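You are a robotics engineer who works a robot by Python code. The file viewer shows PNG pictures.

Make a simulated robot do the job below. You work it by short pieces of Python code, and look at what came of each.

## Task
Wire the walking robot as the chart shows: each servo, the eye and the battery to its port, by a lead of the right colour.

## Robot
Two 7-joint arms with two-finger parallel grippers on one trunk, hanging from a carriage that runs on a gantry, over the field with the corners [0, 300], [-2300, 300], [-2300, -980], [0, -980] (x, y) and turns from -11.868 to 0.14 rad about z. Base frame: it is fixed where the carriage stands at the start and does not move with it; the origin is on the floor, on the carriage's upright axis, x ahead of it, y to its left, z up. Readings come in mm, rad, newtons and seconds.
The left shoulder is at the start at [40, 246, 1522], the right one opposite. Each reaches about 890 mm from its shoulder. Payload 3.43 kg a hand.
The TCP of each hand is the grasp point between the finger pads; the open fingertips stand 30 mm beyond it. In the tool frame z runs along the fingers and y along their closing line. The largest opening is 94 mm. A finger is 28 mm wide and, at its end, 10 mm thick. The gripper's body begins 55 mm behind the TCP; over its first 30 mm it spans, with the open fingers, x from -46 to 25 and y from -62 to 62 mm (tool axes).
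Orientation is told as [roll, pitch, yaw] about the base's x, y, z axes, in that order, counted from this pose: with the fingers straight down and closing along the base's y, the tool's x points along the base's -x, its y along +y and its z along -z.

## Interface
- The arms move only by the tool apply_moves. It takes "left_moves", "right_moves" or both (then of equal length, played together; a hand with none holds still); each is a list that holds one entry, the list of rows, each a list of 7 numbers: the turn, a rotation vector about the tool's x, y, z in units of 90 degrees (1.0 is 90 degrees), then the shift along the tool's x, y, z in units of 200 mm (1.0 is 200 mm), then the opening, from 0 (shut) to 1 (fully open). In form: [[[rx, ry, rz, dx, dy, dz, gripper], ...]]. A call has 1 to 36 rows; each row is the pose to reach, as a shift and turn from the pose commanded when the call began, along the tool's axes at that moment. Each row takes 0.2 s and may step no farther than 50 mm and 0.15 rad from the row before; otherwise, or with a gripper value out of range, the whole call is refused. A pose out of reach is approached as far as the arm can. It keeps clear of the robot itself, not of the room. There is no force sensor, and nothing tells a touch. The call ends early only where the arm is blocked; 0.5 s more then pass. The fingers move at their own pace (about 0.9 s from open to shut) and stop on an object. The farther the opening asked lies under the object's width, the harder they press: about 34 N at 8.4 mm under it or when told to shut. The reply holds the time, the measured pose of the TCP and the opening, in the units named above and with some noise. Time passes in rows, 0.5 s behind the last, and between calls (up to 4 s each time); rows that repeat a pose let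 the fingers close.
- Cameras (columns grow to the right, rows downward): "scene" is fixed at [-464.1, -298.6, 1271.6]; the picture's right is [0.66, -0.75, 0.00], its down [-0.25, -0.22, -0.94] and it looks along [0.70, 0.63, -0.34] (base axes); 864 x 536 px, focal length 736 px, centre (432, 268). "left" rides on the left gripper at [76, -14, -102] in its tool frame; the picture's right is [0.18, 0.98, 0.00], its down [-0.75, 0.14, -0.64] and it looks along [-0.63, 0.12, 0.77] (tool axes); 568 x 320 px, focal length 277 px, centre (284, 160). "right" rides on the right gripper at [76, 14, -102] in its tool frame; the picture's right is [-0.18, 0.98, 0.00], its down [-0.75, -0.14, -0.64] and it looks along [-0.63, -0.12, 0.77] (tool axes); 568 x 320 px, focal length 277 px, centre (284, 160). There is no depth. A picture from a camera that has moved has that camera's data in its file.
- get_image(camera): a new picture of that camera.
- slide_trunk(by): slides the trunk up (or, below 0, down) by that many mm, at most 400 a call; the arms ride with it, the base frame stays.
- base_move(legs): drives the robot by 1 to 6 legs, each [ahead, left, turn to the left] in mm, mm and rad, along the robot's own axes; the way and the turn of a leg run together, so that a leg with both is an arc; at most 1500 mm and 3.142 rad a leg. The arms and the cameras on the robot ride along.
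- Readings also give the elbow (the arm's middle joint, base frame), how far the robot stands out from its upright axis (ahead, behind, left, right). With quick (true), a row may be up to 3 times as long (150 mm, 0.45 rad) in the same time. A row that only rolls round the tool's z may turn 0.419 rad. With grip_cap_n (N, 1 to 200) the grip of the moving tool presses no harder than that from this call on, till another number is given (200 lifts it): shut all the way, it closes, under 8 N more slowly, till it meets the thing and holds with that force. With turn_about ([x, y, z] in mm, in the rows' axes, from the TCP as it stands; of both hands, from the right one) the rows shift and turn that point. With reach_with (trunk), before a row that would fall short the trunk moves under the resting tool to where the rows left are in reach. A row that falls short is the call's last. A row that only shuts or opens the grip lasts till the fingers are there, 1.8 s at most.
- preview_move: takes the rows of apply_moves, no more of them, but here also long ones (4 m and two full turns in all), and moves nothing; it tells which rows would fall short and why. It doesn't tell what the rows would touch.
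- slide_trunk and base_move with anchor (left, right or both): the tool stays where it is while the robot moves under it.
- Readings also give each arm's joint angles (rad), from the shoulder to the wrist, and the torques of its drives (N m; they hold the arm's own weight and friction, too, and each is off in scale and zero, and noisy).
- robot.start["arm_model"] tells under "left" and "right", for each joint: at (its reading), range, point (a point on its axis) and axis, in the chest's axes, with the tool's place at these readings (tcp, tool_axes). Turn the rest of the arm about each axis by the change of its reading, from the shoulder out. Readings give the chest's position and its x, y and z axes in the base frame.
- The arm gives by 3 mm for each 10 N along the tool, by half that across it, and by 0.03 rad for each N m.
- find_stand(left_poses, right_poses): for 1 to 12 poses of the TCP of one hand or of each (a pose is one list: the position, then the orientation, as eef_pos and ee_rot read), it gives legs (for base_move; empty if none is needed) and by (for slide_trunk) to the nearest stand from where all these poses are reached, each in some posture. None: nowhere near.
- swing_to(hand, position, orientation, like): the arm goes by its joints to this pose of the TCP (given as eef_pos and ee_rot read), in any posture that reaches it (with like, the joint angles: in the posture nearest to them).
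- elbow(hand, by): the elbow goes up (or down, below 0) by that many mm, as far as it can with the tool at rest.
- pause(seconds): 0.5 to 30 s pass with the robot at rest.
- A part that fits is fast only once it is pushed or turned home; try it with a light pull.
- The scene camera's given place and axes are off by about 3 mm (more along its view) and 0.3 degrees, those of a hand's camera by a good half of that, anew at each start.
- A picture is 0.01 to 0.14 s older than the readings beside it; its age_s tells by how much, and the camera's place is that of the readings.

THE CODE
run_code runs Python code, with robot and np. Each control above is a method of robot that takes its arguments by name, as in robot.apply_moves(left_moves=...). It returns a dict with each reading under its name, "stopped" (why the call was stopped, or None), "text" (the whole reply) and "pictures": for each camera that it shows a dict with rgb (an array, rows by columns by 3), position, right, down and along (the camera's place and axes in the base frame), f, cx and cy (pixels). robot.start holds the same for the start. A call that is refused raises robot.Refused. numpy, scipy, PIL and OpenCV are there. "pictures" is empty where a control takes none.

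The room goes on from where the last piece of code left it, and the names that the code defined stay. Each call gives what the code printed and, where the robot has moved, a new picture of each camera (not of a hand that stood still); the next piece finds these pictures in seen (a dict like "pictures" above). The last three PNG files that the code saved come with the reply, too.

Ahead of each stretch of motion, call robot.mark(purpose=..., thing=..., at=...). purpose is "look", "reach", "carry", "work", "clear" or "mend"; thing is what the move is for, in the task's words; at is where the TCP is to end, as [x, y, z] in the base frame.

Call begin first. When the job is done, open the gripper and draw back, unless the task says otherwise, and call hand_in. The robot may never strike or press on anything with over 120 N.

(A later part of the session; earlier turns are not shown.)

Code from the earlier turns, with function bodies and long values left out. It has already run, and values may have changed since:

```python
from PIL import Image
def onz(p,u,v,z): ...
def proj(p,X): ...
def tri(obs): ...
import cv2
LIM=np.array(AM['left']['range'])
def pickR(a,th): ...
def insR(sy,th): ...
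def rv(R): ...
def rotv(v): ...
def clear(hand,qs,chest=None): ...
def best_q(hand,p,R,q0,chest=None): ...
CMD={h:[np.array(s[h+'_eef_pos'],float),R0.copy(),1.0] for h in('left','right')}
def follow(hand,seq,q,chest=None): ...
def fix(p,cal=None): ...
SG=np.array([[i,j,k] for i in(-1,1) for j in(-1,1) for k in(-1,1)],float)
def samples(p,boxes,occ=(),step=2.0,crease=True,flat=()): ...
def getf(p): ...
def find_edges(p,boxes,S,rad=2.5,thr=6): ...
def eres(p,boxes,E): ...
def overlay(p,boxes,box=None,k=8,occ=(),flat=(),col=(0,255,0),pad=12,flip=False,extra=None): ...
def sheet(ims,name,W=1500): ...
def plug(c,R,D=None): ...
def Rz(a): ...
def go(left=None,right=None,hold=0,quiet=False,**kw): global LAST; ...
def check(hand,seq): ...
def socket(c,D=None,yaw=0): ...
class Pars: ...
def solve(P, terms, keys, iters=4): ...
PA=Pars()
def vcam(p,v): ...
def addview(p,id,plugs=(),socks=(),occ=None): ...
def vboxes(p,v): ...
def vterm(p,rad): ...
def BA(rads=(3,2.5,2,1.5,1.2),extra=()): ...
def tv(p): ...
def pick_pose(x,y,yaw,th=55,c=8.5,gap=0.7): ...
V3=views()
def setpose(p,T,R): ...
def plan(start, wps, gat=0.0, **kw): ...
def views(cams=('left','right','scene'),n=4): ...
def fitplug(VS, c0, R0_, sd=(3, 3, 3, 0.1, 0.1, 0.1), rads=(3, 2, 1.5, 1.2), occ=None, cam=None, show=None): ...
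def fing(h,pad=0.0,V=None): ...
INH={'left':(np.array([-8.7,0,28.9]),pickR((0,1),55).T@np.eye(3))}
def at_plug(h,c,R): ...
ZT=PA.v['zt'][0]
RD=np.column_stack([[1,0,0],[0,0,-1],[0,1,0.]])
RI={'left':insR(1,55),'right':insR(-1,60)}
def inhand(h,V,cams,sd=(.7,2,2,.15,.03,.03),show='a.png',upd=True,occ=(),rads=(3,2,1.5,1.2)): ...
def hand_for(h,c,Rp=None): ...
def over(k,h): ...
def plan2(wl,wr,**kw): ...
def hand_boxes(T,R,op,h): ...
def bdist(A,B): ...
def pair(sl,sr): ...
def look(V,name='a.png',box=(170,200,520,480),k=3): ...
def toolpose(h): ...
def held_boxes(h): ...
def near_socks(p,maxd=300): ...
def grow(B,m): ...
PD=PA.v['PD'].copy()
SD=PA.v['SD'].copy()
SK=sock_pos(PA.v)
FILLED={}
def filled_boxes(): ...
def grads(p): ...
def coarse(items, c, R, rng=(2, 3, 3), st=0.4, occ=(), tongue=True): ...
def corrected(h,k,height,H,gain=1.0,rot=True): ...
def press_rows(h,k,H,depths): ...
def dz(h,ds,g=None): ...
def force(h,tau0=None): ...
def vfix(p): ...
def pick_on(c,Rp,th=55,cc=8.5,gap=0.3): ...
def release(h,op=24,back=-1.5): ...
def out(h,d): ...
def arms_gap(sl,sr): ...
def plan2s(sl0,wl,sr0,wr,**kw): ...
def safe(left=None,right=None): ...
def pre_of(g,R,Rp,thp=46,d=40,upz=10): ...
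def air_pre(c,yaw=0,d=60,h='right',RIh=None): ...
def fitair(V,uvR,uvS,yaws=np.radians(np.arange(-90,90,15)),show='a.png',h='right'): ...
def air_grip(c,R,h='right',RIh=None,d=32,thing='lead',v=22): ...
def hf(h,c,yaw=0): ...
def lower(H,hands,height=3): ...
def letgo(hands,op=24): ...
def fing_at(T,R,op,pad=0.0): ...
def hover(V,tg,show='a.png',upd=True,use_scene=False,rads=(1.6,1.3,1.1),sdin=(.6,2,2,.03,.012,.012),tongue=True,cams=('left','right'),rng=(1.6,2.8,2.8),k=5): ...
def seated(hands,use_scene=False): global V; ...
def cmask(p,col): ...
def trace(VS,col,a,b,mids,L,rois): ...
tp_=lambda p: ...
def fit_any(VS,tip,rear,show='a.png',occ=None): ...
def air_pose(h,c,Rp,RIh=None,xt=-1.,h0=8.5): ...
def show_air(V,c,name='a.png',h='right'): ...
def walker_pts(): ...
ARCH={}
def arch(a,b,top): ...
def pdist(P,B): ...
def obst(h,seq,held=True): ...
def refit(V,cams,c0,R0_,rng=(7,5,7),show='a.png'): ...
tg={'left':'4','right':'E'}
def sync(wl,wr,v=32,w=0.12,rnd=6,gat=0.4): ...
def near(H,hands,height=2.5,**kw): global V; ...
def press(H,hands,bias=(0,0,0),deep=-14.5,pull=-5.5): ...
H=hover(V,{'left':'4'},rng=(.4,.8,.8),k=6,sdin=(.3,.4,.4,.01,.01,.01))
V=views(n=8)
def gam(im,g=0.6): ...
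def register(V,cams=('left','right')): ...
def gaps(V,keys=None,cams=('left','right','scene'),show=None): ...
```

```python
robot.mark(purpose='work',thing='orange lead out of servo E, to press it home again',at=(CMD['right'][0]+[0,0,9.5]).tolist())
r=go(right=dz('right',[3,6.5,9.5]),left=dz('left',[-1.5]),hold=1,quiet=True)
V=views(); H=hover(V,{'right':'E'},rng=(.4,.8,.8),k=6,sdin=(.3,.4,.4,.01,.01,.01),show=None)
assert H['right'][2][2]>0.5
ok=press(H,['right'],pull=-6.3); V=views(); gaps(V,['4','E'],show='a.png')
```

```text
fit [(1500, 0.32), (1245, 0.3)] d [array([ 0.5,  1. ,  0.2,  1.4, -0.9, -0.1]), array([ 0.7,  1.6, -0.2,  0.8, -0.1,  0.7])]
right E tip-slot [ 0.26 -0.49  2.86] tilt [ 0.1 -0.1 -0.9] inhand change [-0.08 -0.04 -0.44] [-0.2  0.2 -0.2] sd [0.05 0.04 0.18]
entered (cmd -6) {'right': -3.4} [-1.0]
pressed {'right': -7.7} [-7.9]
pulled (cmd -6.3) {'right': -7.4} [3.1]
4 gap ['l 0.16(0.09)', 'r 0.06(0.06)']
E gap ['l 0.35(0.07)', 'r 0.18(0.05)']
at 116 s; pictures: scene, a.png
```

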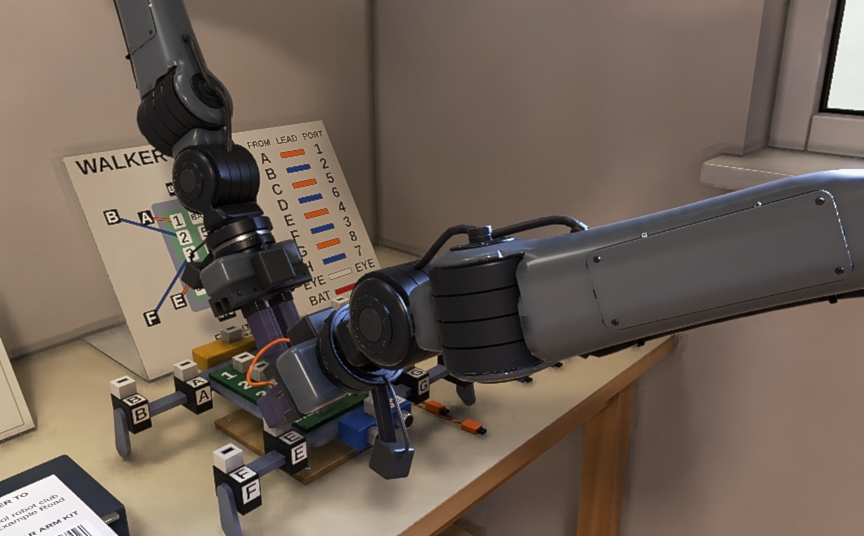

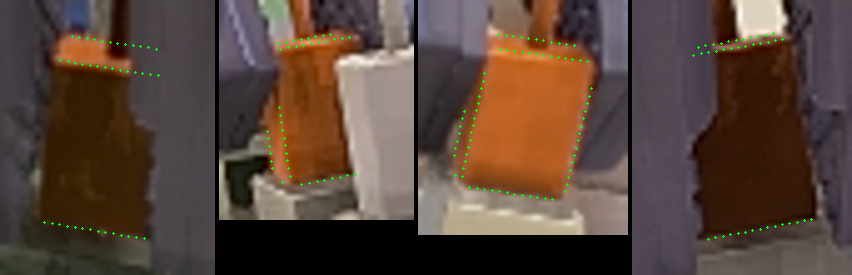

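```python
ARCH['E4']=np.array([SK['4']+[0,0,20+z] for z in(0,20,40)]+[[-75,245,975],[-100,240,975],[-125,235,960],[-140,230,945],[-125,212,950]]+[SK['E']+[0,0,20+z] for z in(0,10,20)])
def flat(x,y,yaw=0): return np.array([x,y,ZT+3.55]),Rz(yaw)
ZT=820.3
cP,RP=flat(*onz(vfix(V3['left']),22,2,827)[:2]); print(cP); cP,RP=flat(226,471)
gL,RL=pick_on(cP,RP,gap=.5); preL,Rp_=pre_of(gL,RL,RP)
letgo(['left','right'])
wl=[out('left',55),(np.array([40,335,1000.]),pickR((0,1),-25),None),(np.array([190,390,975.]),pickR((0,1),10),None),(preL,Rp_,None)]
wr=[out('right',60),(np.array([-60,45,1000.]),insR(-1,52),None),(np.array([110,10,975.]),RI['right'],None),(np.array([265,20,915.]),RI['right'],44)]
sl,sr=sync(wl,wr,v=40,rnd=5); check('left',sl+plan(sl[-1],[(gL,RL,None)])); obst('left',sl,False);obst('right',sr,False); safe(sl,sr)
robot.mark(purpose='reach',thing='blue lead',at=preL.tolist())
r=go(left=sl,right=sr)
```

```text
[227.49 469.58 823.85]
left 21 rows ok True margin 0.30 j5 {'wallx': 200, 'wally': 63, 'sill': 244, 'chart': 38, 'table': 2, 'walker': 2} | every row is in reach
left walker [ 5 29 51 59 60 55 51 47 44 51 56 56 58 57 51 51 51]
left E4 [ 12  18  29  57  92 127 157 182 202 222 232 235 236 236 237 239 240]
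right walker [  8  37  54  68  91 103 107 113 119 133 133 128 125 130 139 149 154]
right E4 [ 13  31  65  99 133 157 173 196 222 244 262 279 297 316 335 349 356]
l [225.8 424.1 885.3] err [-0.2  1.5  0.1] [-3.  1.  3.] op 23.7 q [ 0.09  0.77 -1.    1.48 -0.96 -1.52  0.32]
r [265.8  19.5 914.5] err [ 0.8 -0.5 -0.5] [-4. -2. -3.] op 43.8 q [ 0.44  0.48 -1.42  1.6  -0.59 -0.5   0.46]
t 120.7 chest [-0.4, 0.2, 1522.1]
at 121 s; pictures: scene, right, left
```

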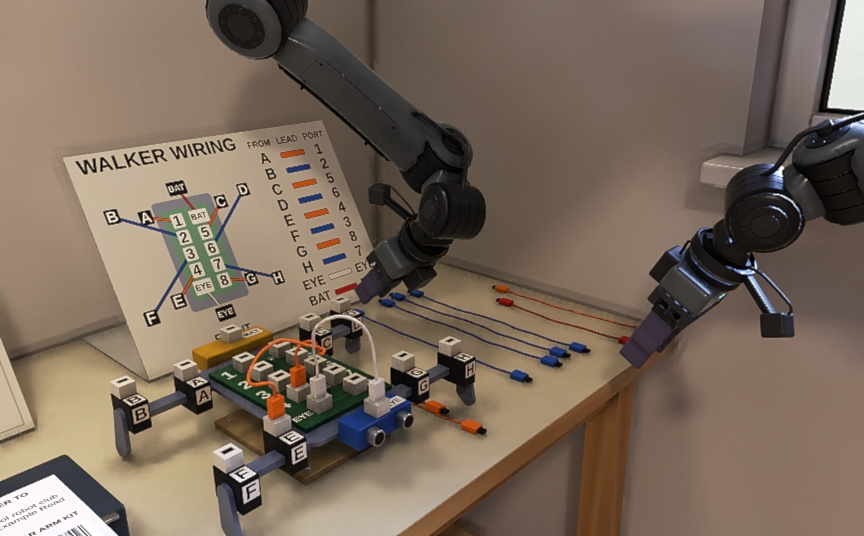

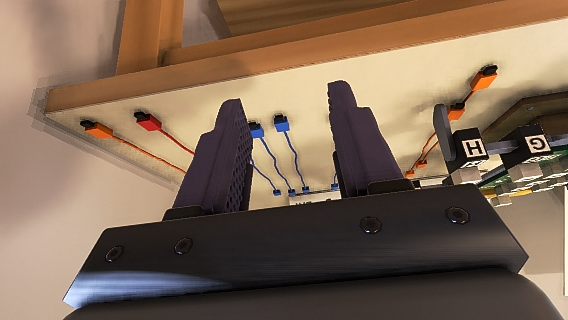

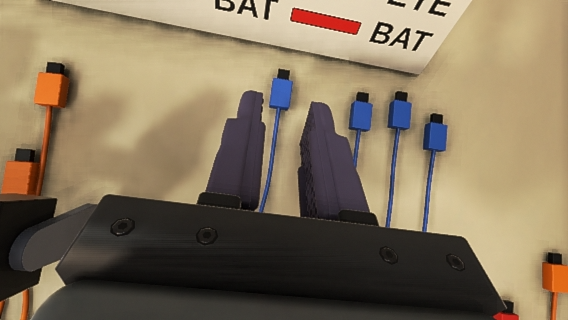

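```python
V=views()
def table_fit(V,c0,R0_,show='a.png',rng=(4,5,0.01),h='left'):
    occ=grow(fing(h),.7); g=coarse([(V[h],fix(V[h]))],c0,R0_,rng=rng,st=0.5,occ=occ)
    c,R=fitplug([V[h]],c0+R0_@g,R0_,sd=(2,2,.05,.002,.002,.12),occ=occ,show=show,rads=(2.5,2,1.5,1.2)); print('plug',c,'yaw %.1f'%np.degrees(rv(R)[2])); return c,R
Lq=fix(V['left'])
FAR={}
for n,uv in dict(on2f=(52,90),on1f=(20,178),b290=(361,115),b320=(400,113),b350=(435,136)).items():
    FAR[n]=table_fit(V,*flat(*onz(Lq,*uv,826)[:2]),show=None)
cP,RP=table_fit(V,cP,RP)
def pick(cP,RP,thing,gap=.5):
    gL,RL=pick_on(cP,RP,gap=gap)
    seq=plan(CMD['left'],[(gL-12*RL[:,2]+[0,0,6],RL,None),(gL,RL,None)],v=22,w=.07,rnd=2); safe(seq)
    robot.mark(purpose='reach',thing=thing,at=gL.tolist())
    r=go(left=seq+[seq[-1],(gL,RL,0.0)])
    INH['left']=(np.array([-9.2,0,30.2]),pickR((0,1),55).T); return r
COL='blue'; r=pick(cP,RP,'blue lead')
```

```text
fit [(132, 0.2)] sd [0.05 0.04 0.05] [0.1 0.1 0.2]
plug [ 81.98 450.23 823.84] yaw 3.9
  fit [(137, 0.32)] sd [0.05 0.03 0.05] [0.1 0.1 0.2]
plug [ 76.61 393.67 823.84] yaw 4.1
  fit [(93, 0.21)] sd [0.05 0.05 0.05] [0.1 0.1 0.3]
plug [285.62 467.41 823.84] yaw 0.1
  fit [(98, 0.18)] sd [0.05 0.06 0.05] [0.1 0.1 0.3]
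plug [315.46 473.38 823.83] yaw 0.1
  fit [(102, 0.19)] sd [0.06 0.05 0.05] [0.1 0.1 0.3]
plug [345.09 461.3  823.83] yaw -0.3
  fit [(104, 0.26)] sd [0.04 0.05 0.05] [0.1 0.1 0.3]
plug [225.78 473.47 823.84] yaw -0.2
l [226.5 454.5 849.5] err [ 0.8 -0.4  0.8] [ 2. -2. -4.] op 12.8 q [ 0.25  0.69 -1.29  1.2  -0.79 -1.49  0.31]
r [265.3  19.4 914.4] err [ 0.3 -0.6 -0.6] [-4. -2. -3.] op 43.8 q [ 0.44  0.48 -1.42  1.6  -0.59 -0.51  0.46]
t 122.7 chest [-0.4, 0.2, 1522.1]
at 123 s; pictures: scene, left, a.png
```

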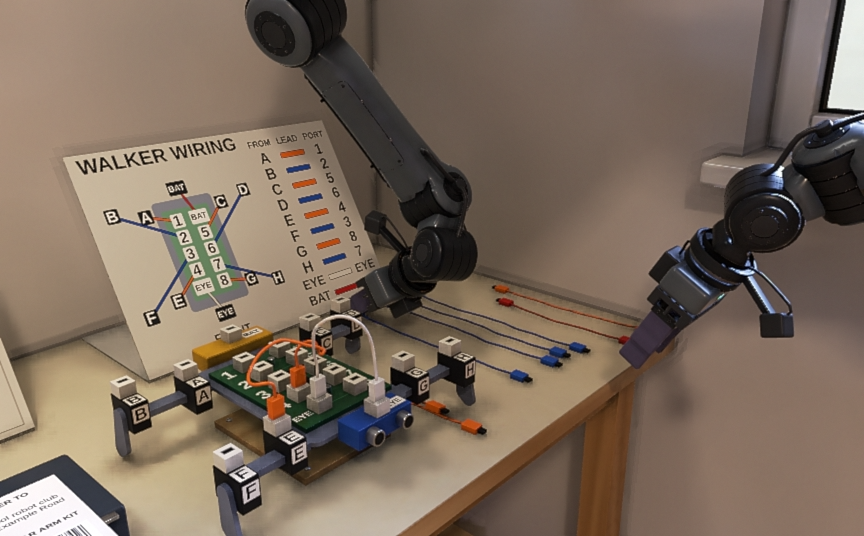

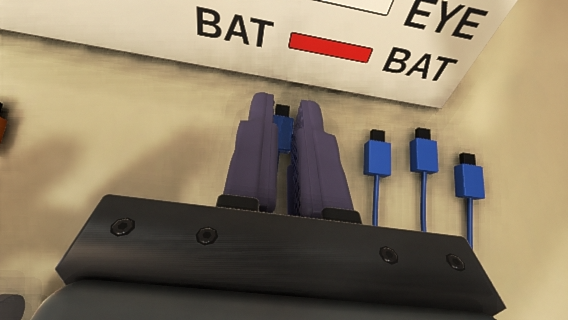

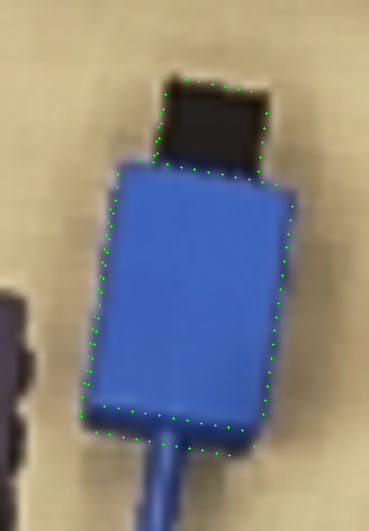

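```python
def lift(path,hang,thing,d=68):
    wl=[]
    for c,t in path:
        R=pickR((0,1),t); wl.append((at_plug('left',c,R),R,None))
    sl=plan(CMD['left'],wl,v=34,w=0.115); sr=plan(CMD['right'],[(*air_pre(hang,d=d),None)],v=25); sr=[tuple(CMD['right'])]*(len(sl)-len(sr))+sr
    check('left',sl); safe(sl,sr)
    robot.mark(purpose='carry',thing=thing,at=sl[-1][0].tolist())
    return go(left=sl,right=sr)
hang=(268,165,868)
r=lift([((226,460,875),48),((232,390,1000),12),((248,295,1085),-22),((268,200,1105),-35)],hang,'blue lead')
```

```text
left 17 rows ok False margin 0.00 j2 {'wallx': 153, 'wally': 163, 'sill': 206, 'chart': 44, 'table': 14, 'walker': 27} | every row is in reach
l [ 268.1  224.5 1122.9] err [ 0.1 -0.4 -1.6] [-1. -4. -0.] op 12.8 q [ 0.83  1.41 -1.49  2.28 -0.71 -0.02  0.64]
r [268.8  80.4 894.5] err [ 0.8 -1.6  0.5] [-4. -2. -3.] op 43.8 q [ 0.44  0.3  -1.43  1.41 -0.56 -0.52  0.43]
t 127.4 chest [-0.4, 0.2, 1521.9]
at 128 s; pictures: scene, right, left
```

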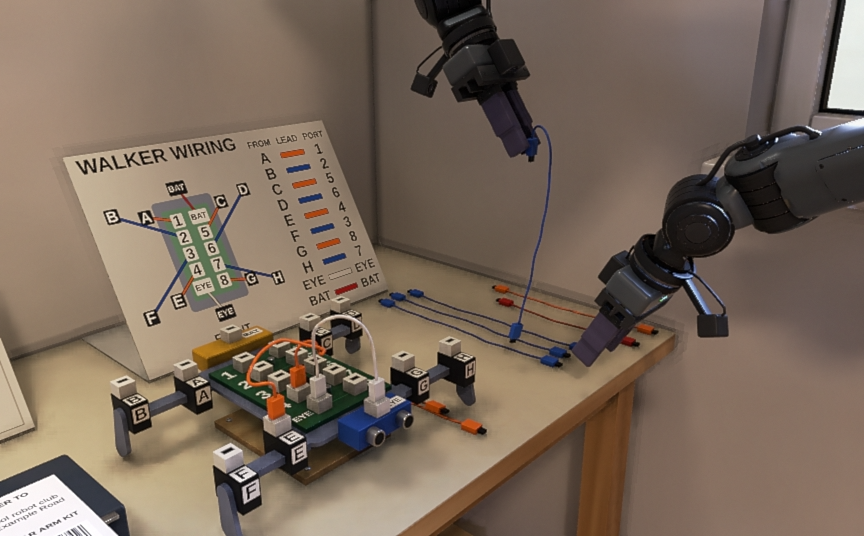

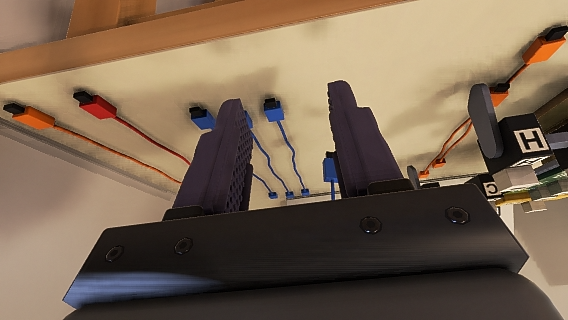

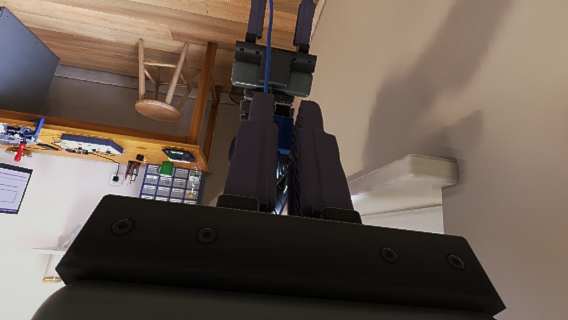

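```python
def blob(p,col,c,r):
    q=fix(p); u,v=proj(q,c); m=cmask(p,col).astype(np.uint8); k=4 if p['cam']=='scene' else 7
    m=cv2.morphologyEx(m,cv2.MORPH_OPEN,np.ones((k,k),np.uint8)); n,lab,st,ce=cv2.connectedComponentsWithStats(m)
    return [ce[i]+.5 for i in range(1,n) if np.hypot(*(ce[i]-[u,v]))<r]
def auto_air(V,col,c,h='right'):
    best=None
    for a in blob(V[h],col,c,110):
        for b in blob(V['scene'],col,c,55):
            X,e=tri([(fix(V[h]),*a),(fix(V['scene']),*b)]); sc=np.abs(e).sum()+0.1*np.linalg.norm(X-c)
            if X[2]>838 and (best is None or sc<best[0]): best=(sc,a,b)
    return fitair(V,best[1],best[2],h=h)
V=views(); show_air(V,hang,'b.png'); cA,RA=auto_air(V,'blue',np.array(hang))
```

```text
right crop (184,30) k3.5; scene crop 495 280 k6 at x=704
[255.85 173.84 866.44] [array([ 0.2, -1.1]), array([-0.1, -0.7])]
  fit [(84, 0.23), (39, 0.23)] sd [0.08 0.08 0.13] [0.6 1.  0.4]
start yaw -30.0 plug [256.41 175.46 866.31] yaw -15.6 axis [-0.02  0.1  -0.99]
at 130 s; pictures: b.png, a.png
```

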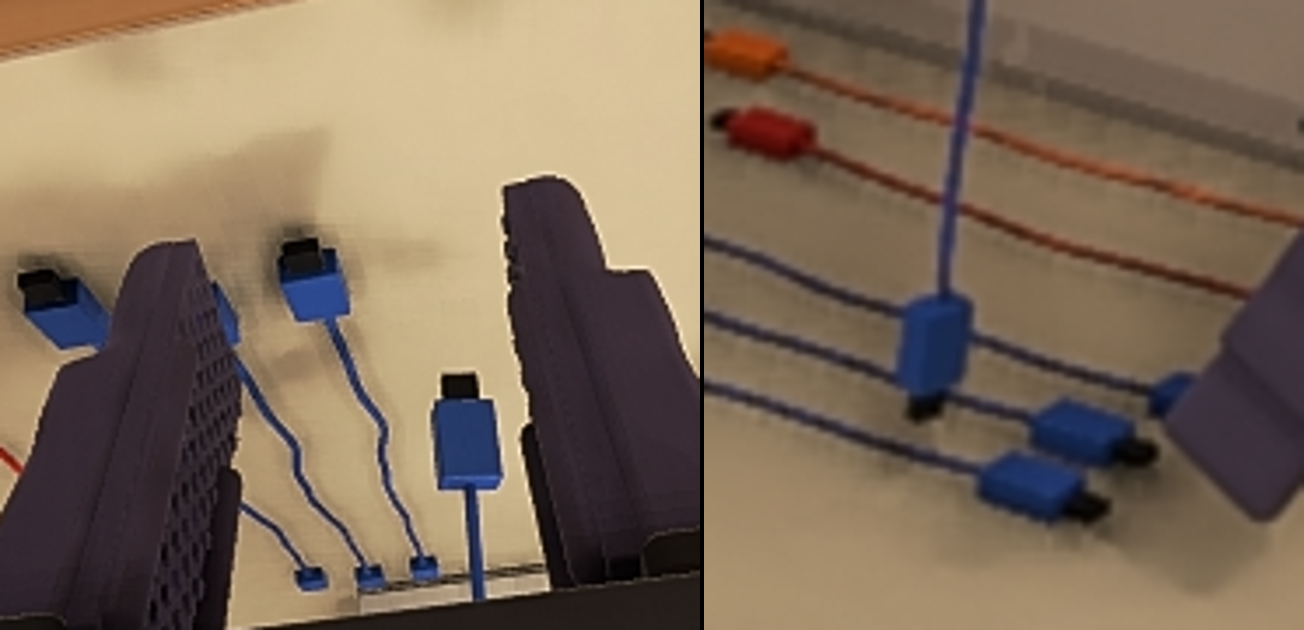

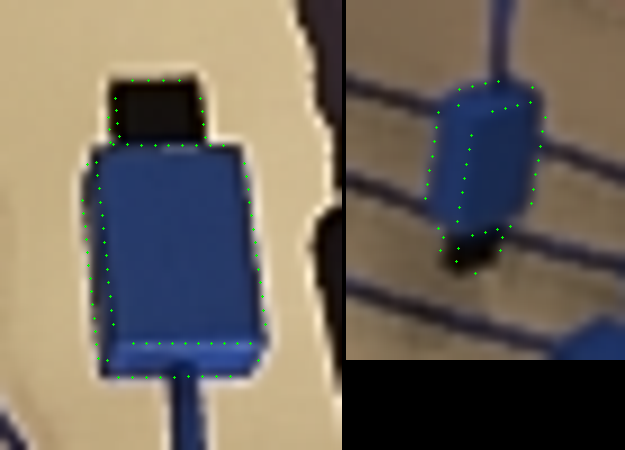

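```python
r=air_grip(cA,RA,thing='blue lead'); assert 11.5<r['right_opening']<14.5
tg={'left':'3','right':'F'}
wl=[hf('left',(268,250,1075)),hf('left',(255,290,1040)),hf('left',(150,315,1015)),hf('left',(0,320,1000)),hf('left',(-55,305,975)),hf('left',over('3',22))]
wr=[hf('right',(235,175,930),-.15),hf('right',(160,200,1010)),hf('right',(15,235,1035)),hf('right',(-145,225,1030)),hf('right',(-182,195,990)),hf('right',over('F',22))]
sl,sr=sync(wl,wr); pair(sl,sr);obst('left',sl);obst('right',sr); safe(sl,sr)
robot.mark(purpose='carry',thing='blue lead to port 3 and servo F',at=sl[-1][0].tolist())
r=go(left=sl,right=sr)
```

```text
right 6 rows ok True margin 0.54 j2 {'wallx': 175, 'wally': 523, 'sill': 90, 'chart': 337, 'table': 39, 'walker': 59} | every row is in reach
l [ 268.4  224.3 1123.7] err [ 0.4 -0.6 -0.8] [ 3. -5.  2.] op 12.8 q [ 0.83  1.41 -1.49  2.29 -0.71 -0.02  0.64]
r [253.1 158.7 889.3] err [0.4 0.8 0.5] [ 1. -4.  3.] op 13.1 q [ 0.33  0.14 -1.43  1.29 -0.29 -0.55  0.48]
t 132.2 chest [-0.4, 0.2, 1522.0]
hands gap [106  96  88  88  98  97 100 103 107 112 118 124 128 131 135 138 138 134 127 120 116] 
plug dist [226 198 168 147 135 131 134 138 143 148 154 159 163 167 170 173 173 169 162 155 152]
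both: every row is in reach
left walker [223 217 212 206 196 183 168 151 134 118 106  99  95  88  85  82  76  64  45  30  24]
right walker [ 82  92  90  84  80  83  86  92  98 102 107 107  97  95  89  84  76  67  51  32  24]
l [-57.  306.4 958.7] err [ 1.3 -0.6 -0.7] [ 3. -5.  2.] op 12.8 q [ 0.23  1.35 -2.17  1.92  0.36  0.07 -0.08]
r [-179.6  177.9  970.9] err [ 0.8  0.4 -1.4] [-4. -1.  4.] op 13.0 q [-0.12  0.   -2.19  1.46  0.7  -0.96 -0.09]
t 138.1 chest [0.3, 1.8, 1521.4]
at 138 s; pictures: scene, right, left
```

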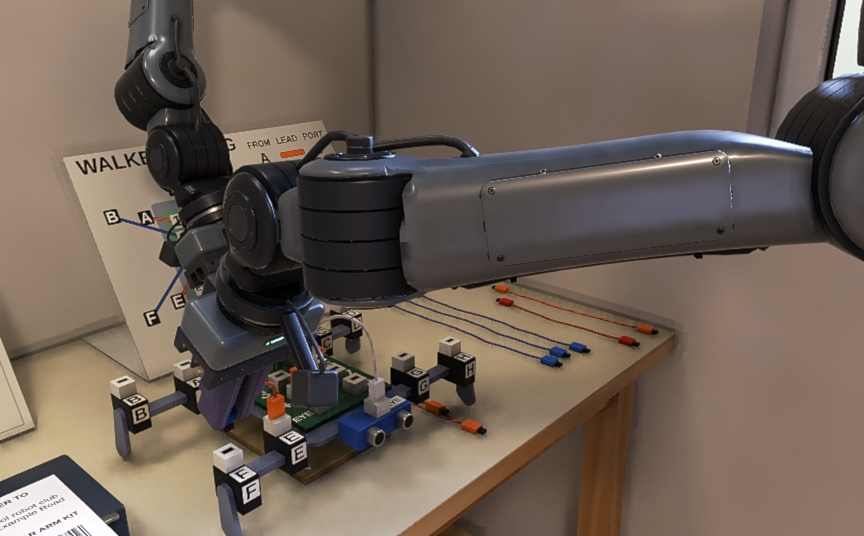

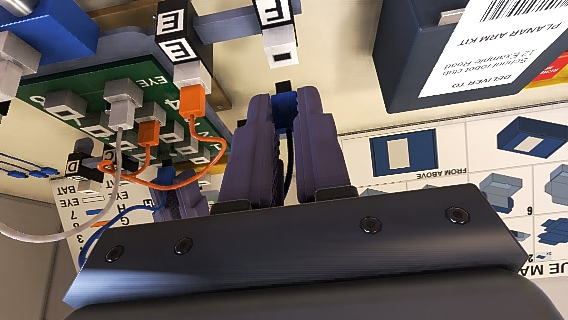

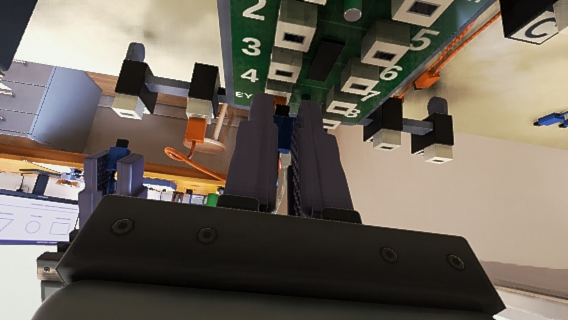

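```python
V=views(); H=hover(V,tg,sdin=(.6,2,2,.05,.012,.012),use_scene=True)
```

```text
fit [(1342, 0.3), (1181, 0.29), (30, 0.13)] d [array([-0.1,  1.6, -0.2, -1.7,  0.1, -2.1]), array([ 0.3,  1.1, -0. ,  0.4,  0.5,  0.3])]
left 3 tip-slot [ 1.54 -0.36 21.83] tilt [-1.6 -0.8  0.7] inhand change [-0.03 -0.72 -0.85] [-1.6 -0.7 -0.5] sd [0.05 0.05 0.11]
right F tip-slot [ 0.74 -4.5  21.65] tilt [-3.3  0.   0.9] inhand change [-0.32 -1.12 -4.89] [-3.1 -0.7  0. ] sd [0.05 0.09 0.15]
at 138 s; pictures: a.png
```

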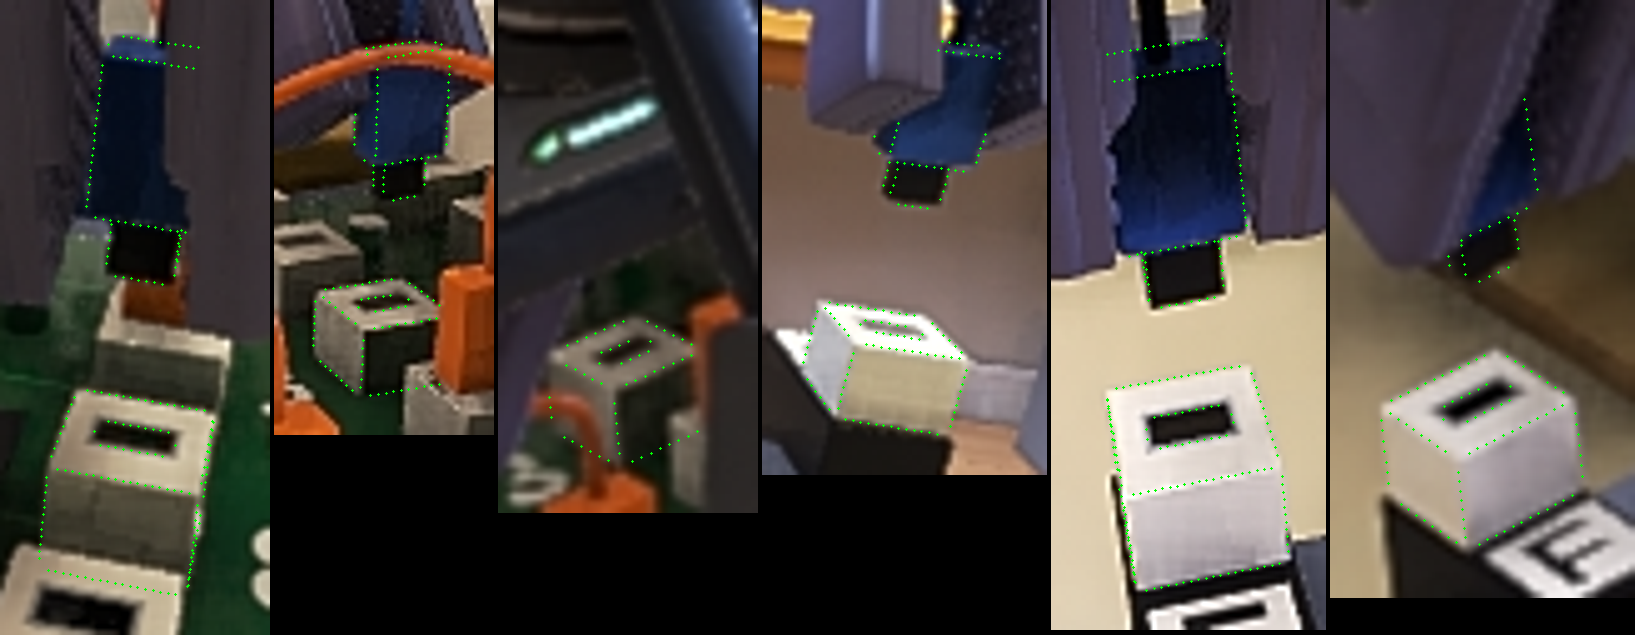

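```python
def tipclear(h,w=13.):
    c,R=INH[h]; P=np.array([[x,0,30] for x in np.linspace(-w,w,27)]+[[w,0,z] for z in np.linspace(0,30,31)]); L=(P-c)@R
    m=np.abs(L[:,2])<9; print(h,'in tool',c.round(1),'finger over the socket top when home: %.1f'%(PD[1]/2-L[m,1].max()),'lowest %.1f at %.1f'%(PD[1]/2-L[:,1].max(),L[L[:,1].argmax(),2]))
tipclear('left');tipclear('right')
H=near(H,['left','right'])
```

```text
left in tool [-10.3  -0.   30.1] finger over the socket top when home: 4.3 lowest -2.9 at 19.5
right in tool [ 3.   0.3 25.2] finger over the socket top when home: 0.4 lowest 0.4 at -5.7
l [-58.7 305.5 941.5] err [ 0.3 -0.9  0.7] [ 3. -1. -4.] op 12.8 q [ 0.23  1.31 -2.16  1.88  0.34  0.03 -0.06]
r [-181.3  179.6  952.2] err [ 0.1 -0.  -0.4] [0. 3. 3.] op 13.0 q [-0.13  0.02 -2.17  1.4   0.65 -0.83 -0.04]
t 139.4 chest [0.2, 1.7, 1521.4]
  fit [(1438, 0.32), (1015, 0.29)] d [array([ 0. ,  1.5, -0.8, -0.7, -0.7, -0.2]), array([ 0.3,  1. ,  0.1, -0.5, -0.4,  1.4])]
left 3 tip-slot [-1.12 -0.35  3.25] tilt [ 0.5  0.1 -0.5] inhand change [-0.02 -0.   -0.21] [ 0.4  0.1 -0.1] sd [0.04 0.05 0.1 ]
right F tip-slot [-0.75 -0.09  3.66] tilt [ 0.6 -0.2  0.1] inhand change [-0.05  0.08  0.14] [ 0.5 -0.1 -0.4] sd [0.06 0.08 0.14]
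at 139 s; pictures: scene, right, left, a.png
```

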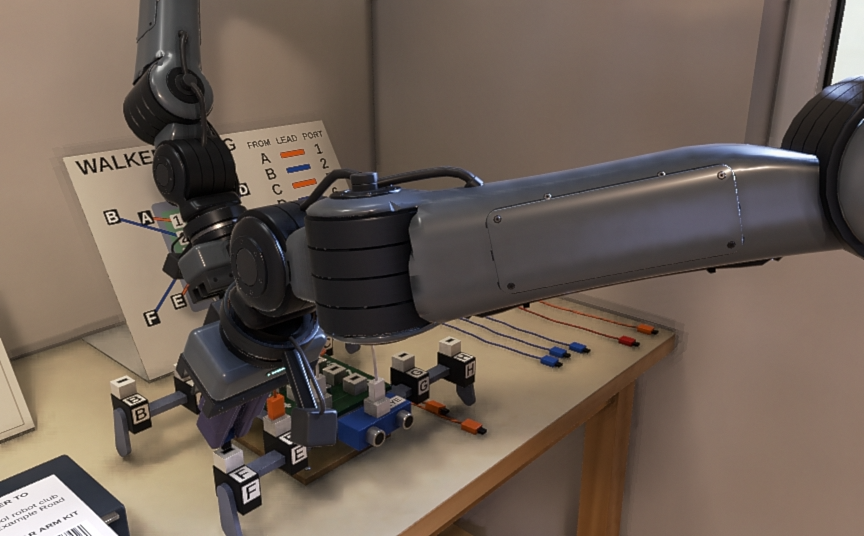

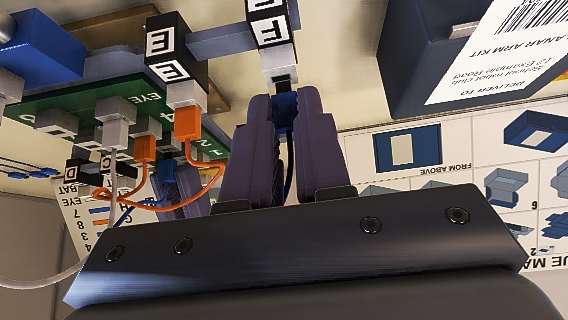

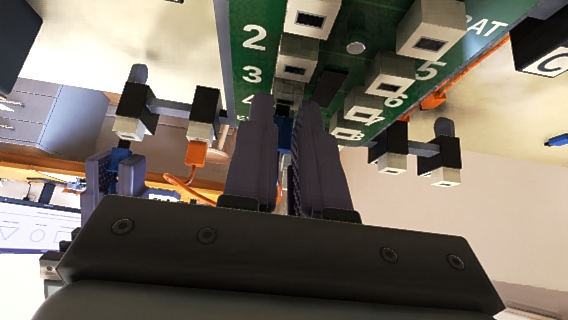

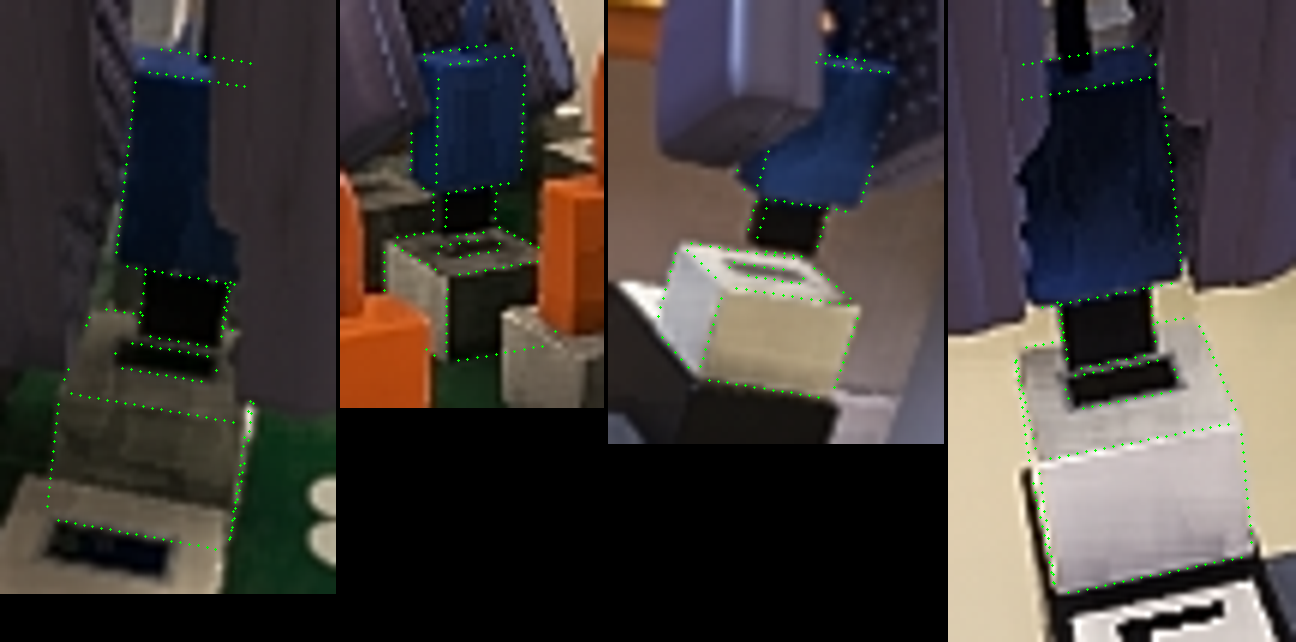

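```python
import inspect
ok=press(H,['left','right'],pull=-6.3); print(ok)
```

```text
entered (cmd -6) {'left': -4.6, 'right': -4.0} [-11.7, -9.6]
pressed {'left': -9.4, 'right': -8.2} [-18.8, -10.8]
pulled (cmd -6.3) {'left': -8.9, 'right': -8.1} [3.7, -1.3]
True
at 142 s; pictures: scene, right, left
```

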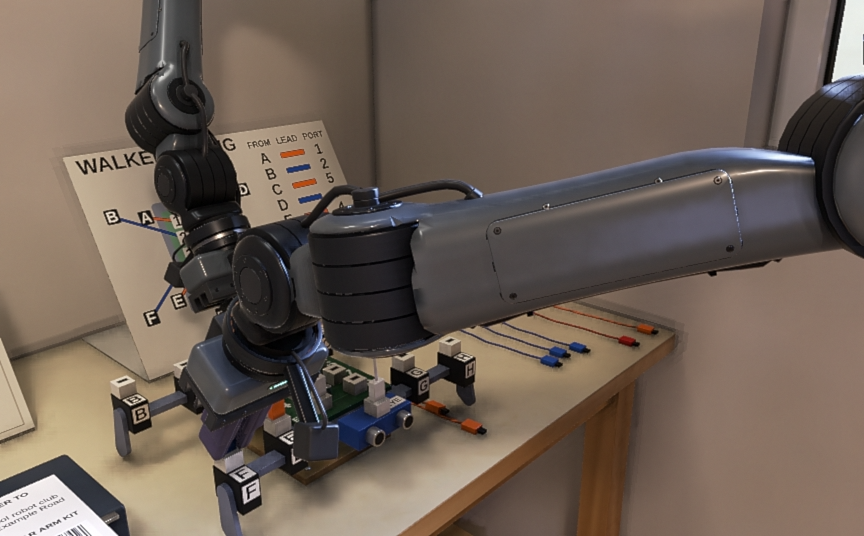

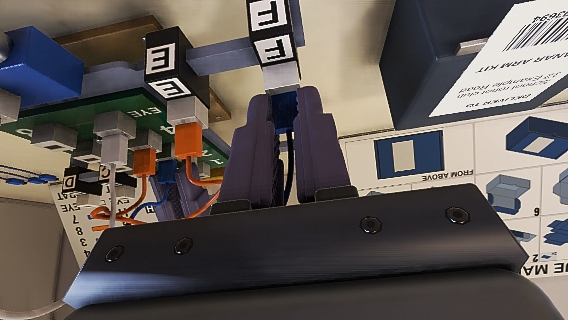

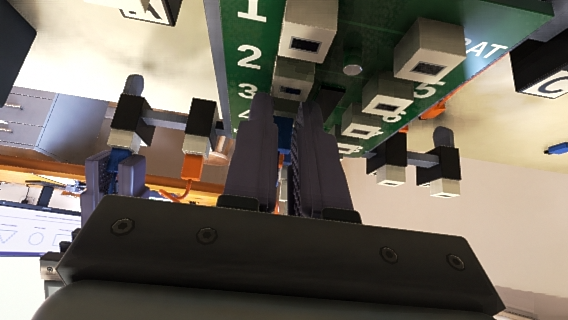

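```python
FILLED['3']=FILLED['F']='blue'
V=views(); gaps(V,['3','F'],show='a.png')
FILLED.pop('3');FILLED.pop('F')
H=hover(V,tg,rng=(.4,.8,.8),k=6,sdin=(.3,1,1,.04,.01,.01),tongue=False,upd=False,show='b.png')
FILLED['3']=FILLED['F']='blue'
```

```text
3 gap ['l 0.28(0.08)', 'r 0.18(0.09)']
F gap ['l 0.34(0.08)', 'r 0.15(0.08)', 's 0.49(0.18)']
  fit [(1405, 0.34), (880, 0.29)] d [array([0.6, 1.4, 0.1, 1.7, 0.8, 1.1]), array([0. , 0.1, 0.6, 0.8, 1.6, 2.3])]
left 3 tip-slot [-0.46 -0.6  -7.6 ] tilt [-1.8  0.5 -0.4] inhand change [-0.07 -0.36 -0.07] [-2.4 -0.   0.5] sd [0.05 0.05 0.11]
right F tip-slot [ 0.05  0.26 -7.58] tilt [ 1.3 -0.2  0.2] inhand change [-0.02 -0.13 -0.09] [ 0.6 -0.  -0.1] sd [0.06 0.09 0.16]
at 142 s; pictures: a.png, b.png
```

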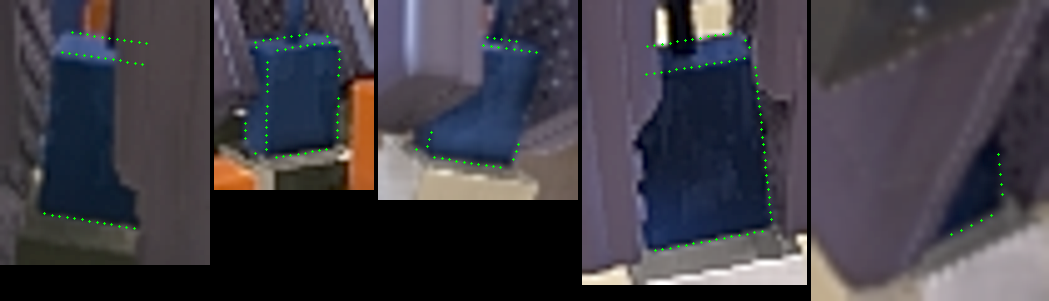

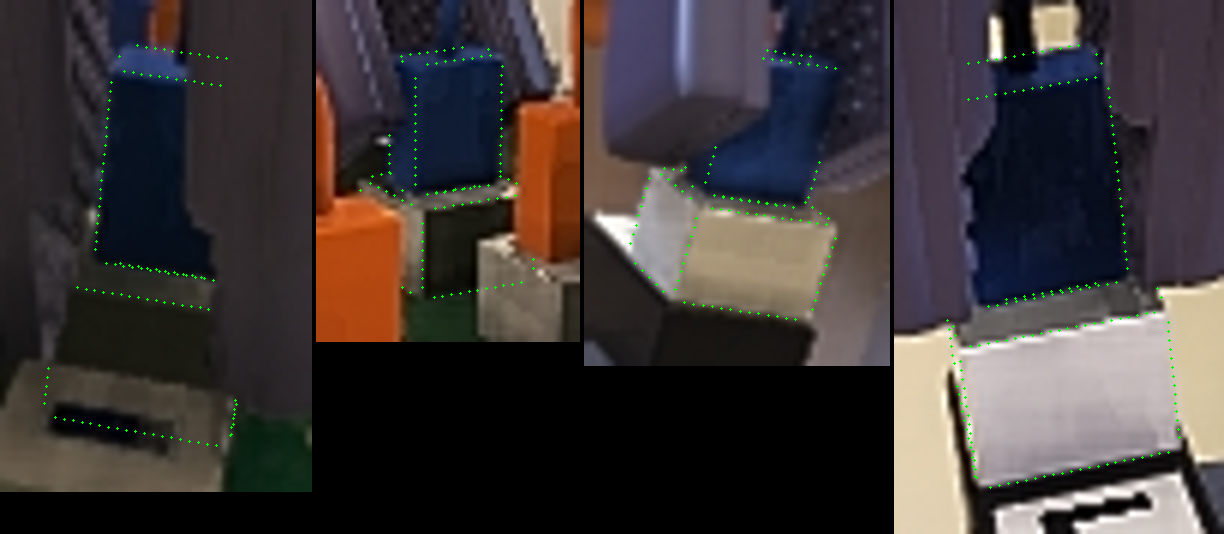

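```python
from PIL import Image
ims=[Image.fromarray(V[h]['rgb']).rotate(180).resize((1136,640),Image.LANCZOS) for h in('left','right')]
W_=Image.new('RGB',(1136,1280)); W_.paste(ims[0],(0,0));W_.paste(ims[1],(0,640)); W_=W_.point(lambda v:int(255*(v/255)**.7)); W_.save('a.png')
```

```text
at 142 s; pictures: a.png
```

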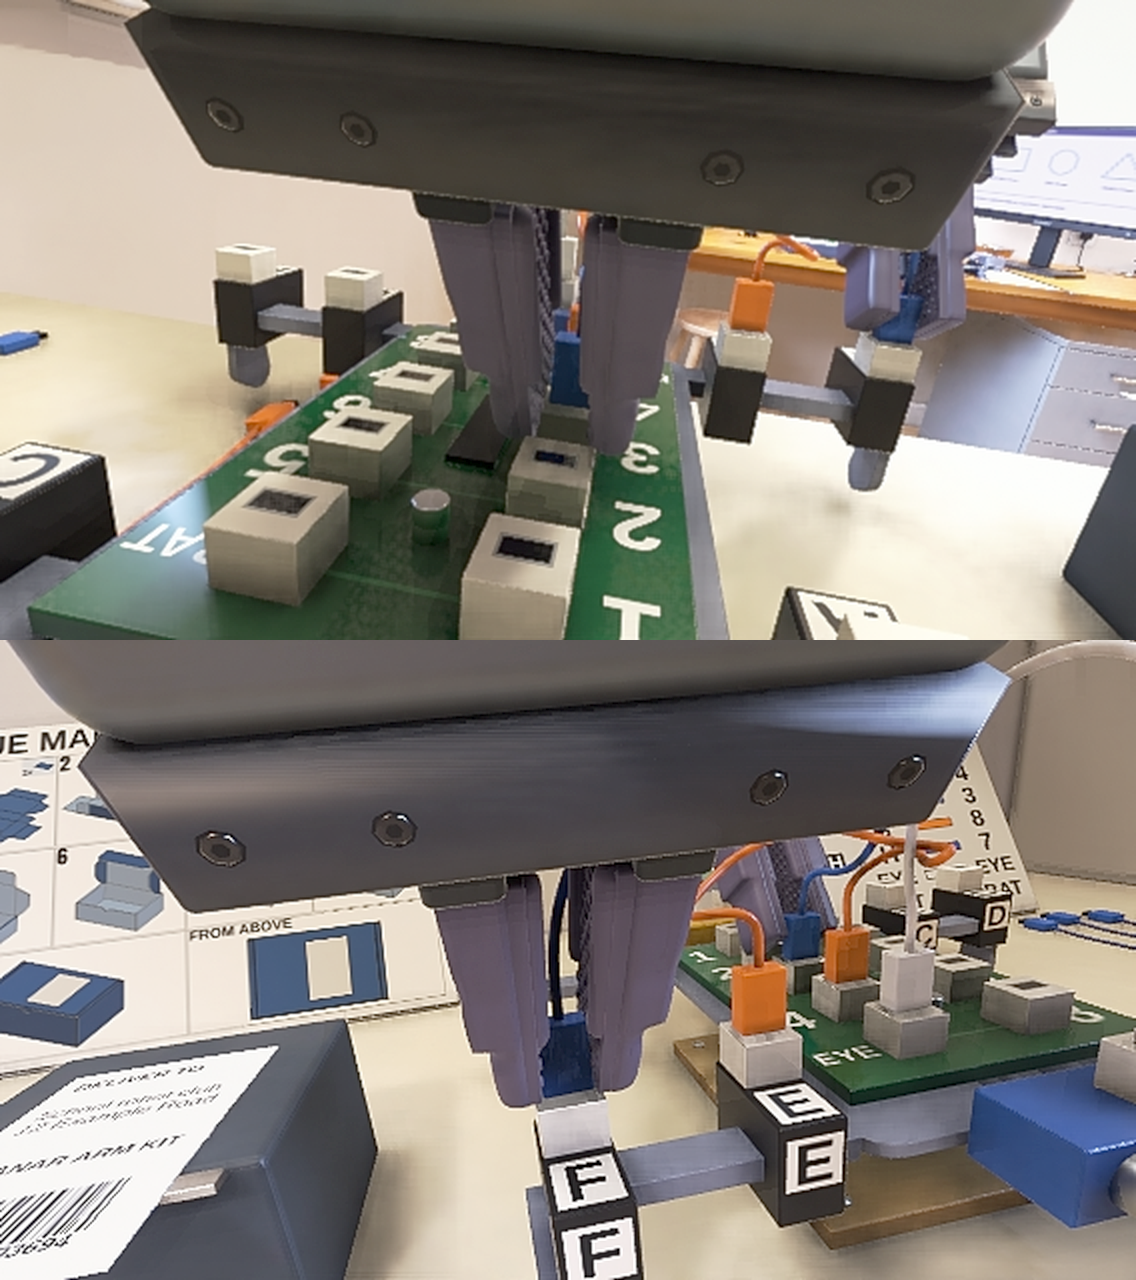

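```python
A_=np.array
ARCH['F3']=arch('3','F',1010)
cP,RP=flat(453,368,0.04)
YW=np.radians(-13)
gL,RL=pick_on(cP,Rz(YW),gap=.5); preL,Rp_=pre_of(gL,RL,Rz(YW))
sav={h:list(CMD[h]) for h in CMD}
wl=[out('left',55),(A_([50,335,1005.]),pickR((0,1),-25),None),(A_([270,335,975.]),Rz(-.1)@pickR((0,1),12),None),(preL,Rp_,None)]
wr=[out('right',60),(A_([-60,45,1000.]),insR(-1,52),None),(A_([110,10,975.]),RI['right'],None),(A_([265,20,915.]),RI['right'],44)]
sl,sr=sync(wl,wr,v=40,rnd=5)
print(len(sl)); 
for h,s in(('left',sl),('right',sr)):
    qs,oks=follow(h,s,LAST[h+'_joint angles'],A_(LAST['chest position'])); print(h,oks.all(),clear(h,qs,A_(LAST['chest position'])))
    obst(h,s,False)
pair(sl,sr); arms_gap(sl,sr)
mx=lambda T,R,h='left':max((c+(SG*hf_)@R_.T)[:,0].max() for c,R_,hf_ in hand_boxes(T,R,24,h))
print(mx(gL,RL),mx(preL,Rp_), [ (gL+RL@[x,y,z])[0].round() for x,y,z in[(25,62,-55),(25,-62,-55),(-46,62,-55),(-46,-62,-55)]])
q,_=best_q('left',gL,RL,qs[-1] if False else follow('left',sl,LAST['left_joint angles'],A_(LAST['chest position']))[0][-1],A_(LAST['chest position'])); print(q,_,clear('left',[q],A_(LAST['chest position'])))
```

```text
18
left True {'wallx': 7, 'wally': 63, 'sill': 62, 'chart': 111, 'table': 37, 'walker': 0}
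left walker [  5  33  50  57  60  64  62  60  61  84 112 142 170 186 209 231 242 248]
left F3 [ 10  22  32  49  73 101 137 168 197 228 261 292 320 348 377 402 422 431]
right True {'wallx': 172, 'wally': 511, 'sill': 84, 'chart': 354, 'table': 82, 'walker': 13}
right walker [  3  34  60  85  84  94 102 106 112 117 128 134 129 125 129 139 149 154]
right F3 [  6  15  43  76 113 150 180 195 219 243 265 284 299 317 335 354 368 375]
hands gap [126 152 179 200 221 243 259 266 271 270 269 260 235 205 176 151 136 130] 
plug dist [163 187 213 232 253 273 289 301 314 327 340 349 351 352 354 355 356 356]
both: every row is in reach
arms gap [144 170 197 217 238 258 272 276 277 276 275 267 243 217 192 171 157 151]
492.5699536406541 487.78862062652365 [np.float64(502.0), np.float64(381.0), np.float64(493.0), np.float64(372.0)]
[ 0.58  0.28 -1.44  0.67 -0.36 -1.34 -0.35] True {'wallx': 6, 'wally': 329, 'sill': 113, 'chart': 173, 'table': 2, 'walker': 223}
at 142 s; pictures: scene
```

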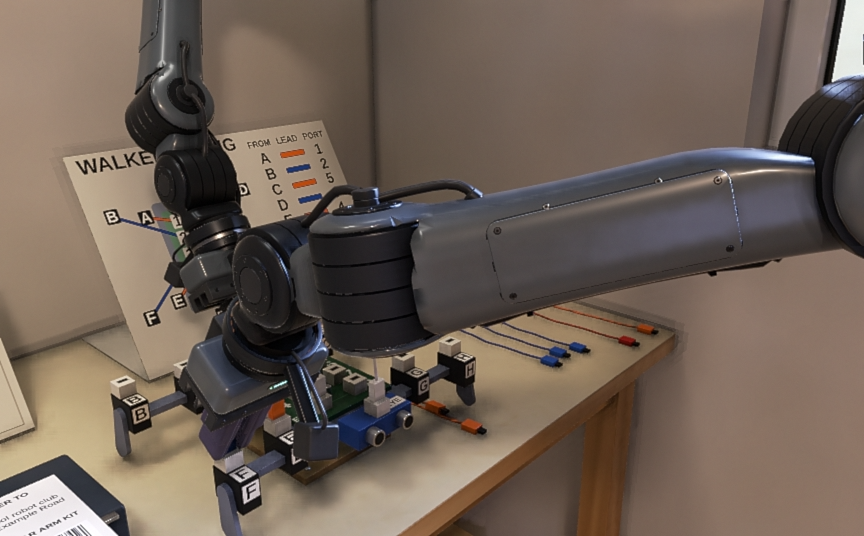

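```python
YW=np.radians(-3)
gL,RL=pick_on(cP+[-17,0,0],Rz(YW),gap=.5); preL,Rp_=pre_of(gL,RL,Rz(YW))
def route():
    wl=[out('left',55),(A_([50,335,1005.]),pickR((0,1),-25),None),(A_([270,335,975.]),pickR((0,1),12),None),(preL,Rp_,58)]
    wr=[out('right',60),(A_([-60,45,1000.]),insR(-1,52),None),(A_([110,10,975.]),RI['right'],None),(A_([265,20,915.]),RI['right'],44)]
    return sync(wl,wr,v=40,rnd=5)
def audit(sl,sr,held=False):
    ch=A_(LAST['chest position'])
    for h,s in(('left',sl),('right',sr)):
        qs,oks=follow(h,s,LAST[h+'_joint angles'],ch); m=np.minimum(qs-LIM[:,0],LIM[:,1]-qs)
        print(h,len(s),oks.all(),'margin %.2f j%d'%(m.min(),m.min(0).argmin()+1),clear(h,qs,ch)); obst(h,s,held)
    pair(sl,sr); arms_gap(sl,sr)
sl,sr=route(); audit(sl,sr); print(mx(gL,RL),mx(preL,Rp_))
safe(sl,sr)
letgo(['left','right'])
sl,sr=route(); safe(sl,sr)
robot.mark(purpose='reach',thing='orange lead',at=preL.tolist())
r=go(left=sl,right=sr)
```

```text
left 18 True margin 0.16 j5 {'wallx': -6, 'wally': 63, 'sill': 39, 'chart': 111, 'table': 37, 'walker': 0}
left walker [  5  33  50  57  59  64  62  61  55  65  92 119 146 175 204 232 248 255]
left F3 [ 10  21  32  49  72 100 135 151 186 223 260 293 321 349 379 407 428 437]
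right 18 True margin 0.44 j4 {'wallx': 172, 'wally': 511, 'sill': 84, 'chart': 354, 'table': 82, 'walker': 13}
right walker [  3  34  60  85  84  94 102 106 112 116 128 135 129 125 129 138 149 154]
right F3 [  6  15  43  75 112 148 179 193 218 242 264 283 299 316 335 354 368 375]
hands gap [126 152 179 200 221 242 258 259 270 269 269 259 235 206 177 153 139 132] 
plug dist [163 187 213 232 252 273 289 301 314 327 340 348 350 350 350 350 350 350]
both: every row is in reach
arms gap [144 170 197 217 237 257 272 275 276 275 273 268 246 220 196 175 161 155]
485.3468974098885 484.2344970428826
l [408.  322.3 899.3] err [-25.5   2.6  14.1] [-96.   6.  10.] op 57.6 q [ 0.87  0.33 -1.78  0.94 -1.34 -0.85  0.83]
r [241.   18.7 925. ] err [-24.   -1.3  10. ] [ 2.  1. -4.] op 43.9 q [ 0.6   0.51 -1.67  1.69 -0.47 -0.49  0.62]
STOPPED stopped in row 18 (left hand): the arm was blocked; the commanded pose is now the measured one
t 147.3 chest [-2.0, -0.8, 1522.0]
at 147 s; pictures: scene, right, left
```

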